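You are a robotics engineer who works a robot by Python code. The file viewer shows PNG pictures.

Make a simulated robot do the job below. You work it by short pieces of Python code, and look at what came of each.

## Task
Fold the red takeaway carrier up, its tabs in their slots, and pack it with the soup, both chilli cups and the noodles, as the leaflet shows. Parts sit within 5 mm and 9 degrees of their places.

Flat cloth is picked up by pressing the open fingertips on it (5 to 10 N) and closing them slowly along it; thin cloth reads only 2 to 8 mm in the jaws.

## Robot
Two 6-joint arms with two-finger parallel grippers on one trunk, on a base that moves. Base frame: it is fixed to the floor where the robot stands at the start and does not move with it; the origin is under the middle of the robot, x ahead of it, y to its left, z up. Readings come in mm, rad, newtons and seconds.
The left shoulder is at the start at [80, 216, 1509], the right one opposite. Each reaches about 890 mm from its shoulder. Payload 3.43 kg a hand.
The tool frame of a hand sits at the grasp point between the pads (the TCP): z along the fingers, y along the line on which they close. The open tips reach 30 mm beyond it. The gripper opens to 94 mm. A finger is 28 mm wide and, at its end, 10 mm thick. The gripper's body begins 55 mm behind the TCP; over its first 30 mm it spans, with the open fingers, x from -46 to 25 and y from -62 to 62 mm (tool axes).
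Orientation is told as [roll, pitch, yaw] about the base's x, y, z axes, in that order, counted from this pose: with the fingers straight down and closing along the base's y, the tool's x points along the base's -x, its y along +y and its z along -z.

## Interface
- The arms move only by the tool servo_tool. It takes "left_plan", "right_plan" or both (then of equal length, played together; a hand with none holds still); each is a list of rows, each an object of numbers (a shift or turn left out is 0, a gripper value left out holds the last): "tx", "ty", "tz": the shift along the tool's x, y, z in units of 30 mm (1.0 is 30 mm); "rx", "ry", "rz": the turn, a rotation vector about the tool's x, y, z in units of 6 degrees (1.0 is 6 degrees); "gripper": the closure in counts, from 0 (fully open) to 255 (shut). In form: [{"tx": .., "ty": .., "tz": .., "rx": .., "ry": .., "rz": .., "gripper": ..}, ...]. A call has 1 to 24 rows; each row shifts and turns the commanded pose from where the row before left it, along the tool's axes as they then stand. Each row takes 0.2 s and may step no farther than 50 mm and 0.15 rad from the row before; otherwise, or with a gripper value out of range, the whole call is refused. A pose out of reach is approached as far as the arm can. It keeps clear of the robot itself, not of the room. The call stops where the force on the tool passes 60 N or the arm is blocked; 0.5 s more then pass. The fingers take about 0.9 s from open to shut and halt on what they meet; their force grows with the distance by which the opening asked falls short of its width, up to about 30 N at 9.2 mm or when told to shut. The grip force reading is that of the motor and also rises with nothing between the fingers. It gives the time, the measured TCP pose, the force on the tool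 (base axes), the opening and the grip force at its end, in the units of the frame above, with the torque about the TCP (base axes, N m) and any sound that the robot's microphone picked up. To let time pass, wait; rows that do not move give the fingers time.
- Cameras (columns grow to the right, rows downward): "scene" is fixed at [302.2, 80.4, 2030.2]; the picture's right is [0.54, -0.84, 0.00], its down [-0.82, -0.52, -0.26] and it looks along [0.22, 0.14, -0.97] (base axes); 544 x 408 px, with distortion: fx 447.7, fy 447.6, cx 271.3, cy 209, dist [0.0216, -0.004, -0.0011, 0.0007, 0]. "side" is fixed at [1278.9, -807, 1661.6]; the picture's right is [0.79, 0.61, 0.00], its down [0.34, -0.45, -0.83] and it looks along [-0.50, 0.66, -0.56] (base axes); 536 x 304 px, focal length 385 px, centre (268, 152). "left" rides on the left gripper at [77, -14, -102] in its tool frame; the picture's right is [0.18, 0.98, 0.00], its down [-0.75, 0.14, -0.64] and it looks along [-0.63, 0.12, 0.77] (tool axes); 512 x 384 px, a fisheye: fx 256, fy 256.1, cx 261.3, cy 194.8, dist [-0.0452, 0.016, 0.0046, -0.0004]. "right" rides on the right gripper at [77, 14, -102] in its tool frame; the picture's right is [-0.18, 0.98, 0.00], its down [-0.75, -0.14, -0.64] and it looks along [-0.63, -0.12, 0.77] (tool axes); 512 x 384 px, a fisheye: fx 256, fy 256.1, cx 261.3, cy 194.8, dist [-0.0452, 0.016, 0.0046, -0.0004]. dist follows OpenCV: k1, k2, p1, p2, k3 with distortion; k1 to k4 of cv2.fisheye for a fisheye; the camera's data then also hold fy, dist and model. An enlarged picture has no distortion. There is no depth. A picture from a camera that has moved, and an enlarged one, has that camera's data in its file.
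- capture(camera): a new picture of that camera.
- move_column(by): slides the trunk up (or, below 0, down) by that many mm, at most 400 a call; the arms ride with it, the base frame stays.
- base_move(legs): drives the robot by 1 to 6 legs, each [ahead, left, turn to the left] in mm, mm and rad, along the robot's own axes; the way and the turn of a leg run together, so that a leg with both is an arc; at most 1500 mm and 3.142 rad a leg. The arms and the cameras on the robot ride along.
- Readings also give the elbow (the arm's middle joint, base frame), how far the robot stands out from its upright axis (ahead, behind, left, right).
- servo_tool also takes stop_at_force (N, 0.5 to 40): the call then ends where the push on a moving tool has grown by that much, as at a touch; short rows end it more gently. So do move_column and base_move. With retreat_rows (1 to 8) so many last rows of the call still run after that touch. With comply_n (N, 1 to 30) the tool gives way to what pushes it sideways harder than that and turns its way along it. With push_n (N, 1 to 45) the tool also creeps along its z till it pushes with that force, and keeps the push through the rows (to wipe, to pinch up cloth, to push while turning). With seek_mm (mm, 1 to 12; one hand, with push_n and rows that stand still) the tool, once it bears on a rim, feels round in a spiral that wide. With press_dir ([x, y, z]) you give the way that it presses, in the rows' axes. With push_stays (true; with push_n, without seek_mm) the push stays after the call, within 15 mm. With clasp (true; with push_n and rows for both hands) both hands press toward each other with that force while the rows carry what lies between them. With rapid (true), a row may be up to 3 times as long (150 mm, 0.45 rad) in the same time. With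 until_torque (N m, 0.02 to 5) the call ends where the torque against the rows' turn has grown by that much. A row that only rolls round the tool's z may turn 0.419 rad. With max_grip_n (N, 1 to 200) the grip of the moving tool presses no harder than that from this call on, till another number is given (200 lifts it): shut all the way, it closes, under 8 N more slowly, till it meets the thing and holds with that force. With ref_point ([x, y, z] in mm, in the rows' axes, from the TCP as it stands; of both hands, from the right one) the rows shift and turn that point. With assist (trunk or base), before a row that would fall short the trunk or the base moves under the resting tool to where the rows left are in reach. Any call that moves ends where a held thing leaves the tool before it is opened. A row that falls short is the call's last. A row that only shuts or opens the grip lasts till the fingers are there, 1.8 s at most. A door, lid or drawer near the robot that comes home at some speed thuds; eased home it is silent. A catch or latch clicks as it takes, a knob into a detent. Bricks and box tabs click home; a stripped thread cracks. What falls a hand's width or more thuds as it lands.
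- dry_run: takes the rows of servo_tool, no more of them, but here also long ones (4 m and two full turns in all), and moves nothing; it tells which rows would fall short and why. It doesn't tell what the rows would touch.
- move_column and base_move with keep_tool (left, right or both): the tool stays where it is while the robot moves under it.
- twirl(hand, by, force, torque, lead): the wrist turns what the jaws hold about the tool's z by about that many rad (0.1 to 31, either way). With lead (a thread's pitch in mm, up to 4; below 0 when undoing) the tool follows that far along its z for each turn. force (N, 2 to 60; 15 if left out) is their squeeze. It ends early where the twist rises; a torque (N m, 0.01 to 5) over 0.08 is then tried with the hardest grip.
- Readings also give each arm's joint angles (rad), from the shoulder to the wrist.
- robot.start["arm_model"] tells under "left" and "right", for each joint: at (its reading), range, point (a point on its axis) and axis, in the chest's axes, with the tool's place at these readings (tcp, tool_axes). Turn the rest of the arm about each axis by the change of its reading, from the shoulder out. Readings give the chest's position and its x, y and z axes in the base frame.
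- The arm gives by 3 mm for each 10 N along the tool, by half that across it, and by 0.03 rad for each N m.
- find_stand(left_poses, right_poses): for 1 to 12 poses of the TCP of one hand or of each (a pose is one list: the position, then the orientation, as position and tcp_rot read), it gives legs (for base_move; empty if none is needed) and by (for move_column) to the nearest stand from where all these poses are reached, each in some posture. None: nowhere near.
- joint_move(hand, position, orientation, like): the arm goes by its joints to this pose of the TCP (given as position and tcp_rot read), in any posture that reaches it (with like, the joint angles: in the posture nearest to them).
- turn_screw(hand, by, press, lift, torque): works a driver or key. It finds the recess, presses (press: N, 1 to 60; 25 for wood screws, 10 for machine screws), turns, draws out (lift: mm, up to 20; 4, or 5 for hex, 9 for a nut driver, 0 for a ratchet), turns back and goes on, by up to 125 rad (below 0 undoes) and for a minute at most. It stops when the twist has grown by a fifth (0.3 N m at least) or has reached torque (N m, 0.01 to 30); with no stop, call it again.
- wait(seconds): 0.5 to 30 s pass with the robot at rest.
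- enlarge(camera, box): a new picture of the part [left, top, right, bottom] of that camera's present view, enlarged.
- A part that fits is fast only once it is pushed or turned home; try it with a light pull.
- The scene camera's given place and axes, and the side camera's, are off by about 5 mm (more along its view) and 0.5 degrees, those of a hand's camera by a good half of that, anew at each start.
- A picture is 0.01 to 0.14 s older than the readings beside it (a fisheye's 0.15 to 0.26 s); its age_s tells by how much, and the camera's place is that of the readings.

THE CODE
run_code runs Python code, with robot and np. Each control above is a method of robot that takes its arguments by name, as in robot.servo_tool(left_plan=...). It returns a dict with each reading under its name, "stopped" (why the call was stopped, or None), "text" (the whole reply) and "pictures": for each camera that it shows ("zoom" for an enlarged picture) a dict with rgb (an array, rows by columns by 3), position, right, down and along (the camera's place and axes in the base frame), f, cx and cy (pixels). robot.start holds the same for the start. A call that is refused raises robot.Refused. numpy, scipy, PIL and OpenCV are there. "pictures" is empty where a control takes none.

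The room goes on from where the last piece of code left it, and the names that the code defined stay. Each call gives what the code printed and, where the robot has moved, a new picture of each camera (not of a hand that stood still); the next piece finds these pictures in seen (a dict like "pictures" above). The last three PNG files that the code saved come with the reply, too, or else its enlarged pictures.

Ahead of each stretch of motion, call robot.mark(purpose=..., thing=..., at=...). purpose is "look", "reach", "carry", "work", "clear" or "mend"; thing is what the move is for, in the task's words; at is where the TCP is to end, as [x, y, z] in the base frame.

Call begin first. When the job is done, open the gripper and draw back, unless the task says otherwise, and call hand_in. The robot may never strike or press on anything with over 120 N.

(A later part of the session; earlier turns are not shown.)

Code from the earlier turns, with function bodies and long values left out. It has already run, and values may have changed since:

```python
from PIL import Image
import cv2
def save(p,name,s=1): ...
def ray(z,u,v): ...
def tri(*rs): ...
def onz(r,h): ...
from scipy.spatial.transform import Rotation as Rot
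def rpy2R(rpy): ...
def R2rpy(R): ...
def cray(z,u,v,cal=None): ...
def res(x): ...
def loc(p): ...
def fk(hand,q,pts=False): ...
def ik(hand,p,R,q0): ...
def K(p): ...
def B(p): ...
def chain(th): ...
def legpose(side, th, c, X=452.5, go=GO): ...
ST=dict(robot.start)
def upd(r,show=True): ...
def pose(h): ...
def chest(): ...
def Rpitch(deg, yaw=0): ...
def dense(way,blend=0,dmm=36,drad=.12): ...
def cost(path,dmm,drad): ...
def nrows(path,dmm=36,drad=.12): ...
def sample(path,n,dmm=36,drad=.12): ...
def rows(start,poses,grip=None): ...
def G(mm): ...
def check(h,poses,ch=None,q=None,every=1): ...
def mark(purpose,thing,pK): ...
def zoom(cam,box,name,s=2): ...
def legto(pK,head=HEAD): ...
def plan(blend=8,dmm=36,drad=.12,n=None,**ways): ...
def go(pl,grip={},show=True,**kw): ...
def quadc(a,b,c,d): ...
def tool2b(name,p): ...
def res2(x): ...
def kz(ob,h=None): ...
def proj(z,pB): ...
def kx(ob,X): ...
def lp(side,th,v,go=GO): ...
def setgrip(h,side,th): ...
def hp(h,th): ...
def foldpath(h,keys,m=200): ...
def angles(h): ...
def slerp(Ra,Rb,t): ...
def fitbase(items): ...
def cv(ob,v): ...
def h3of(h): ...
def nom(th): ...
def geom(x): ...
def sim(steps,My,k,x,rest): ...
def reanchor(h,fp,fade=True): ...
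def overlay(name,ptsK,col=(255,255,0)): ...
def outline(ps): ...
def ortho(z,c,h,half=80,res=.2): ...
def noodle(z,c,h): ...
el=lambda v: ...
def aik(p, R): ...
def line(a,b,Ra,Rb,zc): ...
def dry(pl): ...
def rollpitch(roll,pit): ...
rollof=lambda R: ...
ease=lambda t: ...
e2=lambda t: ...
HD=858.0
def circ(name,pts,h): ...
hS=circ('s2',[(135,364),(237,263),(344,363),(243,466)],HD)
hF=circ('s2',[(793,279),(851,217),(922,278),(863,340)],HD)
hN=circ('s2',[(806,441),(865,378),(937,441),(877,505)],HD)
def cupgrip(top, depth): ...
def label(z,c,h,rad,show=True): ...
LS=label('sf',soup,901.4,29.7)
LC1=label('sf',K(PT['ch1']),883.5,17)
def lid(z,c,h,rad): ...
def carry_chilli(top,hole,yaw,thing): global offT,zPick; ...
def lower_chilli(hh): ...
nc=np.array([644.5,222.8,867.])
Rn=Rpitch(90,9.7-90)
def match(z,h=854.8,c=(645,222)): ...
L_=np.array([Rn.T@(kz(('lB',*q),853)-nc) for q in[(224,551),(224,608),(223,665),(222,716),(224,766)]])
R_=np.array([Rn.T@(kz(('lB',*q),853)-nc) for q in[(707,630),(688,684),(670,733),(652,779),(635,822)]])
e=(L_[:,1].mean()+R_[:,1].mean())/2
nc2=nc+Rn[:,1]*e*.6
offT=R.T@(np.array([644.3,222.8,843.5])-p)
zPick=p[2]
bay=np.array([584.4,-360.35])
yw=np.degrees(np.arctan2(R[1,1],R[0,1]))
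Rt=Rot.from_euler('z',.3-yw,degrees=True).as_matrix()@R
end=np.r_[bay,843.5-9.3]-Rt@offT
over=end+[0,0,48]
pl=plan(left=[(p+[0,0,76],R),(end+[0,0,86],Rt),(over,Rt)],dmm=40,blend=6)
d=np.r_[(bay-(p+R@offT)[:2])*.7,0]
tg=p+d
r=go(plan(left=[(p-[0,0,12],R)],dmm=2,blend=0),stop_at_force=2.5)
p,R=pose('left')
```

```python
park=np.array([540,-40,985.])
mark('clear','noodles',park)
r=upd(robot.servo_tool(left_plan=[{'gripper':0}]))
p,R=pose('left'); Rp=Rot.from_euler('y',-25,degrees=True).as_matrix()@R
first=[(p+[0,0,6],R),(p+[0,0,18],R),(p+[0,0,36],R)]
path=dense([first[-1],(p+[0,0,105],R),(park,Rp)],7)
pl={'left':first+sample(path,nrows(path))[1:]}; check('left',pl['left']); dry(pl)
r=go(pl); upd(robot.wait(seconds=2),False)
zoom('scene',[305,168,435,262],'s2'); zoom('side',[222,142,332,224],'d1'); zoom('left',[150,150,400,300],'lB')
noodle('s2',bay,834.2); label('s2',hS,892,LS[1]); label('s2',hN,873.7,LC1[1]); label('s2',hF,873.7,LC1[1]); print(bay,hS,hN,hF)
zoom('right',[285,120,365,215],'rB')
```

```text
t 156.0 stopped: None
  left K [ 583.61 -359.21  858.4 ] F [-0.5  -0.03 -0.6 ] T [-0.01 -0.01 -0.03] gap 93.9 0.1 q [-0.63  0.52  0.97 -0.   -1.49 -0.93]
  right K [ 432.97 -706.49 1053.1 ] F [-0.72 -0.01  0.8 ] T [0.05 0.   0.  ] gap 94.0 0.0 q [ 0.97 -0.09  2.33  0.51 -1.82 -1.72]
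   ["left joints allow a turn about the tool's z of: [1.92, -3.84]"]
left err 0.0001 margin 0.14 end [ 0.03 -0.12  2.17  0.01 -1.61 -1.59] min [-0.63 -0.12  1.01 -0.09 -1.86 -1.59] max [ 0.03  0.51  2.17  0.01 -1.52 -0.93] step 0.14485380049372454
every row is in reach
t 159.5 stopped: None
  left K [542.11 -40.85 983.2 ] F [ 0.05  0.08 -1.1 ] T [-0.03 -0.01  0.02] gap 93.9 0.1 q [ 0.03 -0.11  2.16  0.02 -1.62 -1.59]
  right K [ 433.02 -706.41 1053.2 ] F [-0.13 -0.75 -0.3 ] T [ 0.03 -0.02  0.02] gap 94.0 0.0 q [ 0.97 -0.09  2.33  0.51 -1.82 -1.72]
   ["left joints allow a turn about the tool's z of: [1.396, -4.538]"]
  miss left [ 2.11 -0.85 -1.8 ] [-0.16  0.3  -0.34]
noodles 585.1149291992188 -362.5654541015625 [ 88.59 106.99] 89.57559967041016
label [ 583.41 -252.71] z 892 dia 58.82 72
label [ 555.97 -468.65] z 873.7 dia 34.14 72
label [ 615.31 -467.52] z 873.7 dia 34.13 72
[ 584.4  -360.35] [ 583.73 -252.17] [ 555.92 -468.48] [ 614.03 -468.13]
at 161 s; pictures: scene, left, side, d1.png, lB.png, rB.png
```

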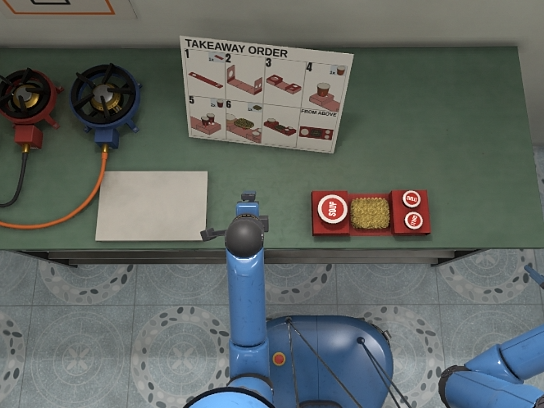

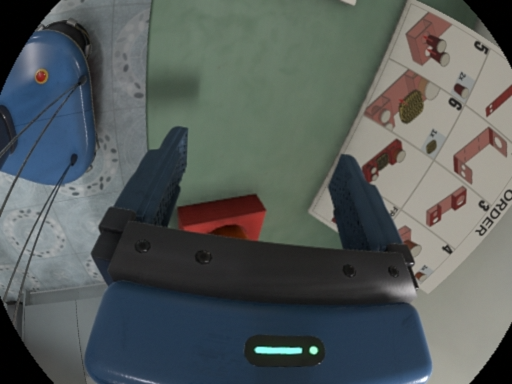

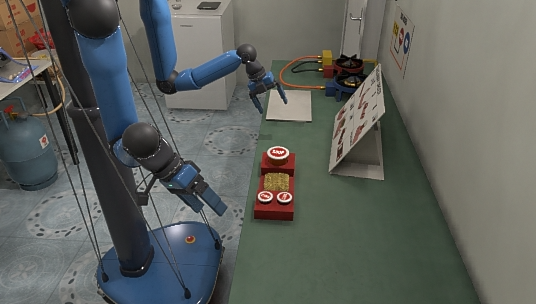

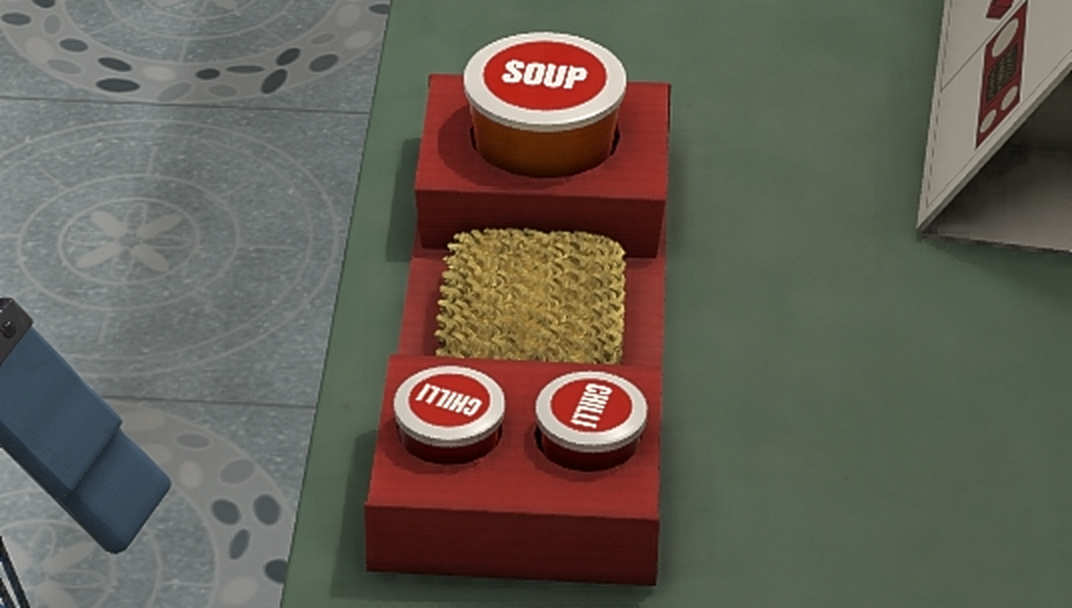

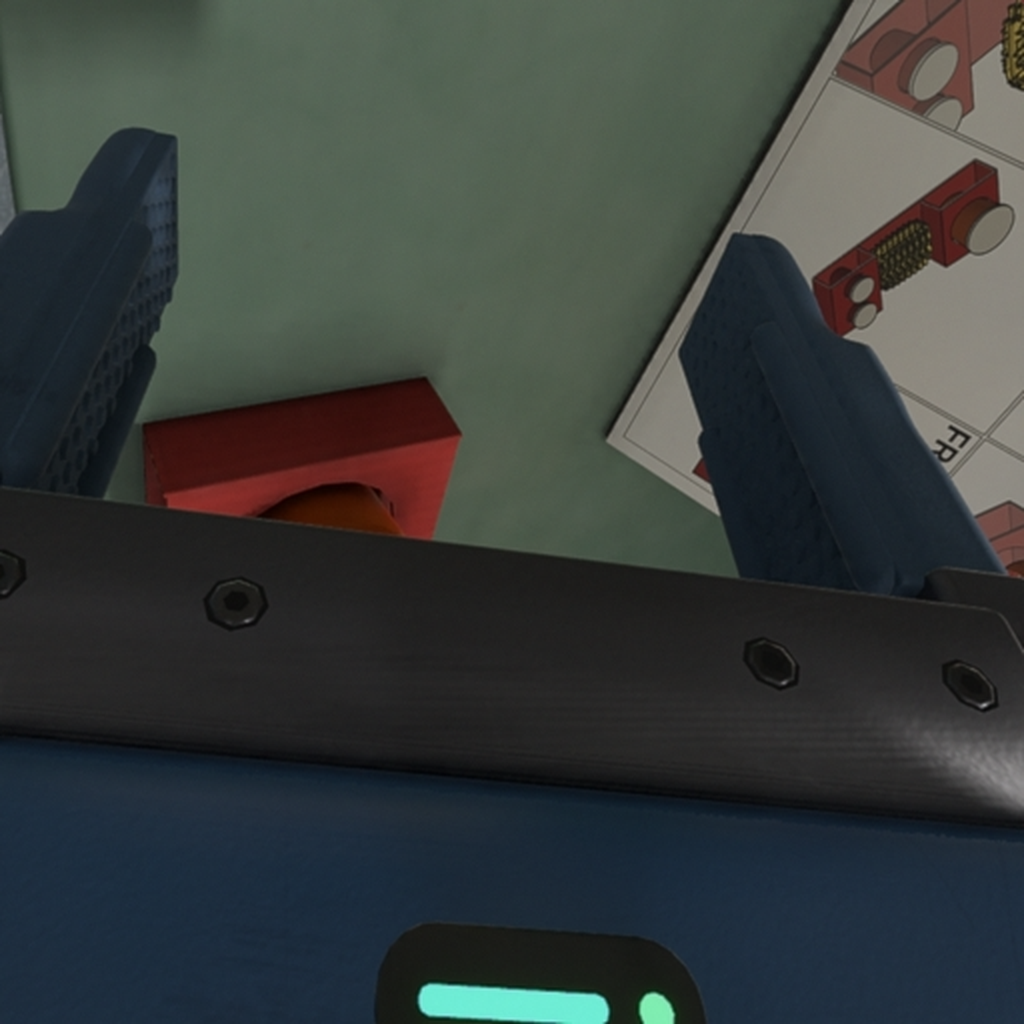

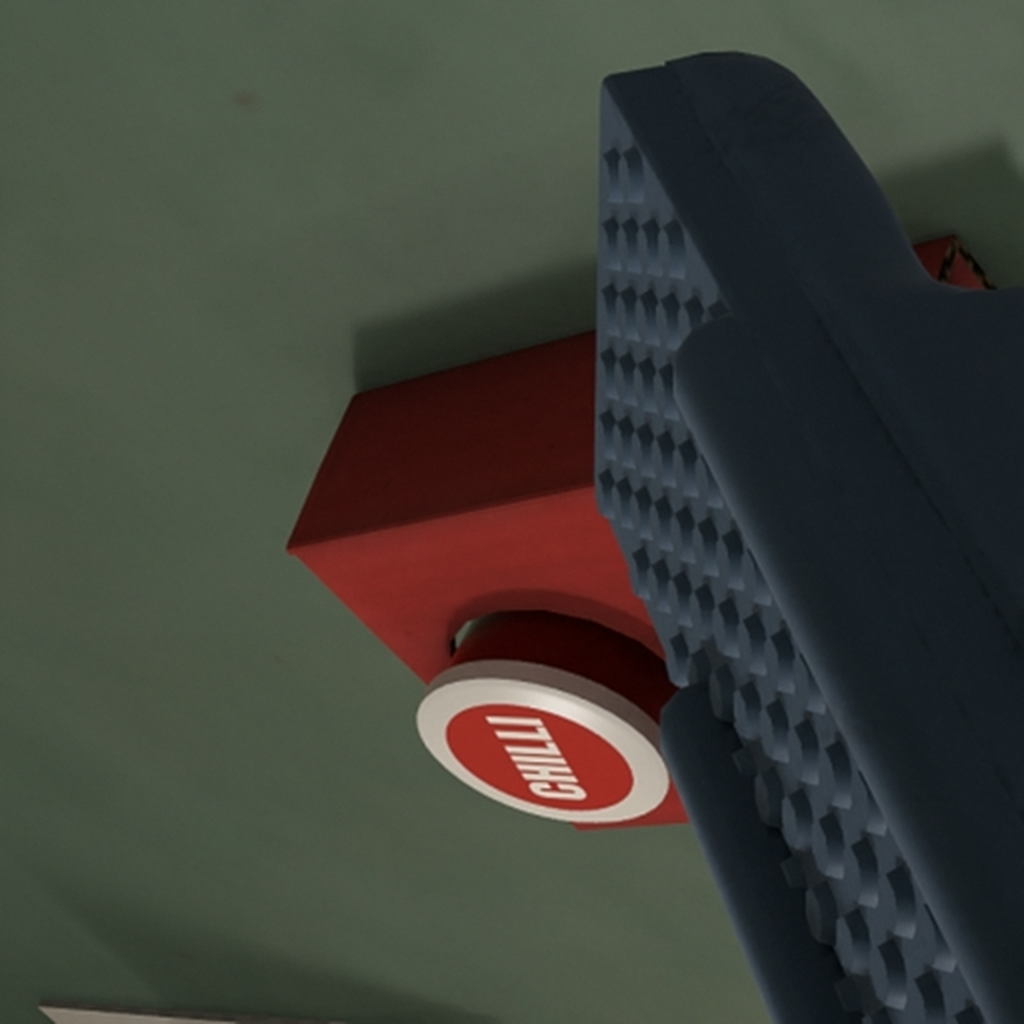

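```python
im=noodle('s2',bay,834.2); cv2.drawMarker(im,(400,400),(255,255,255)); Image.fromarray(im).save('n.png')
zoom('scene',[305,168,435,262],'s2')
```

```text
noodles 585.1149291992188 -362.5654541015625 [ 88.59 106.99] 89.57559967041016
at 161 s; pictures: n.png, s2.png
```

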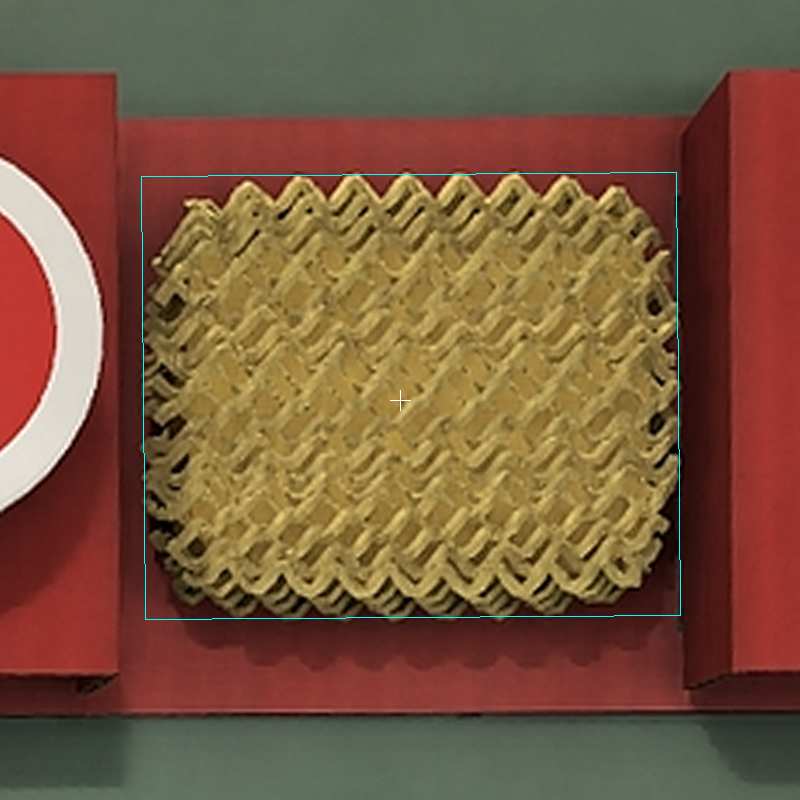

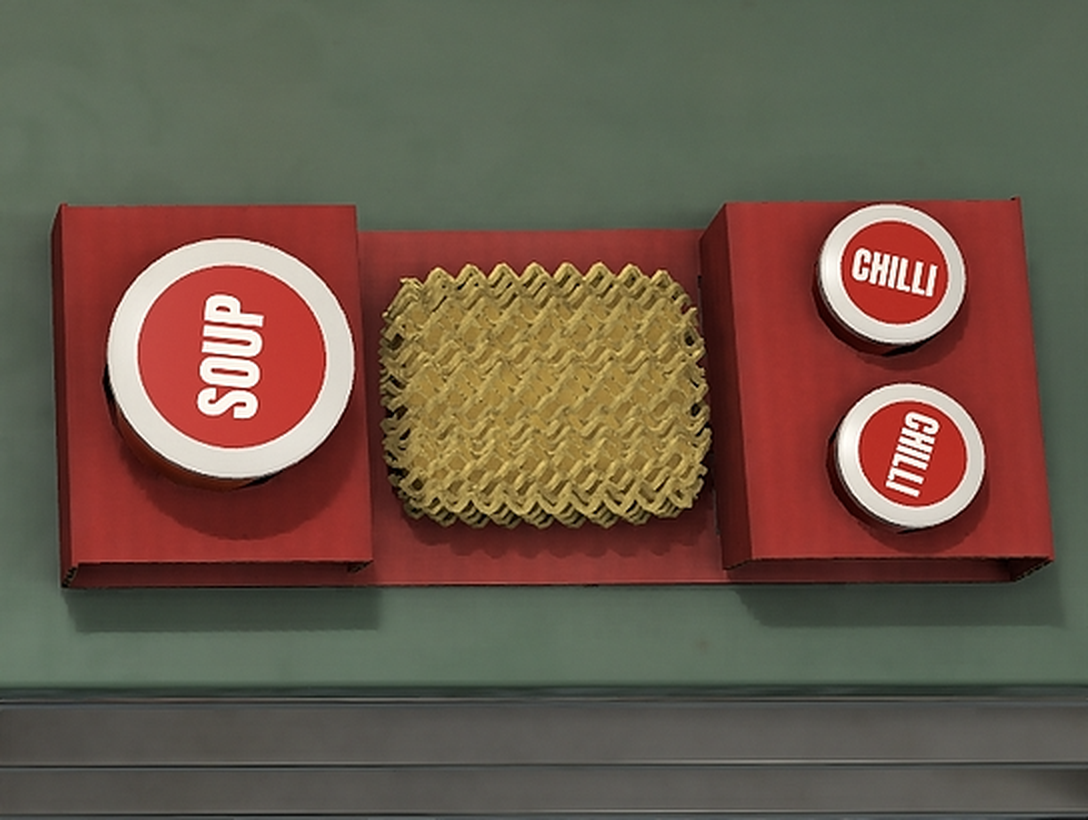

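Request:
hand_in()

```text
Handed in.
```

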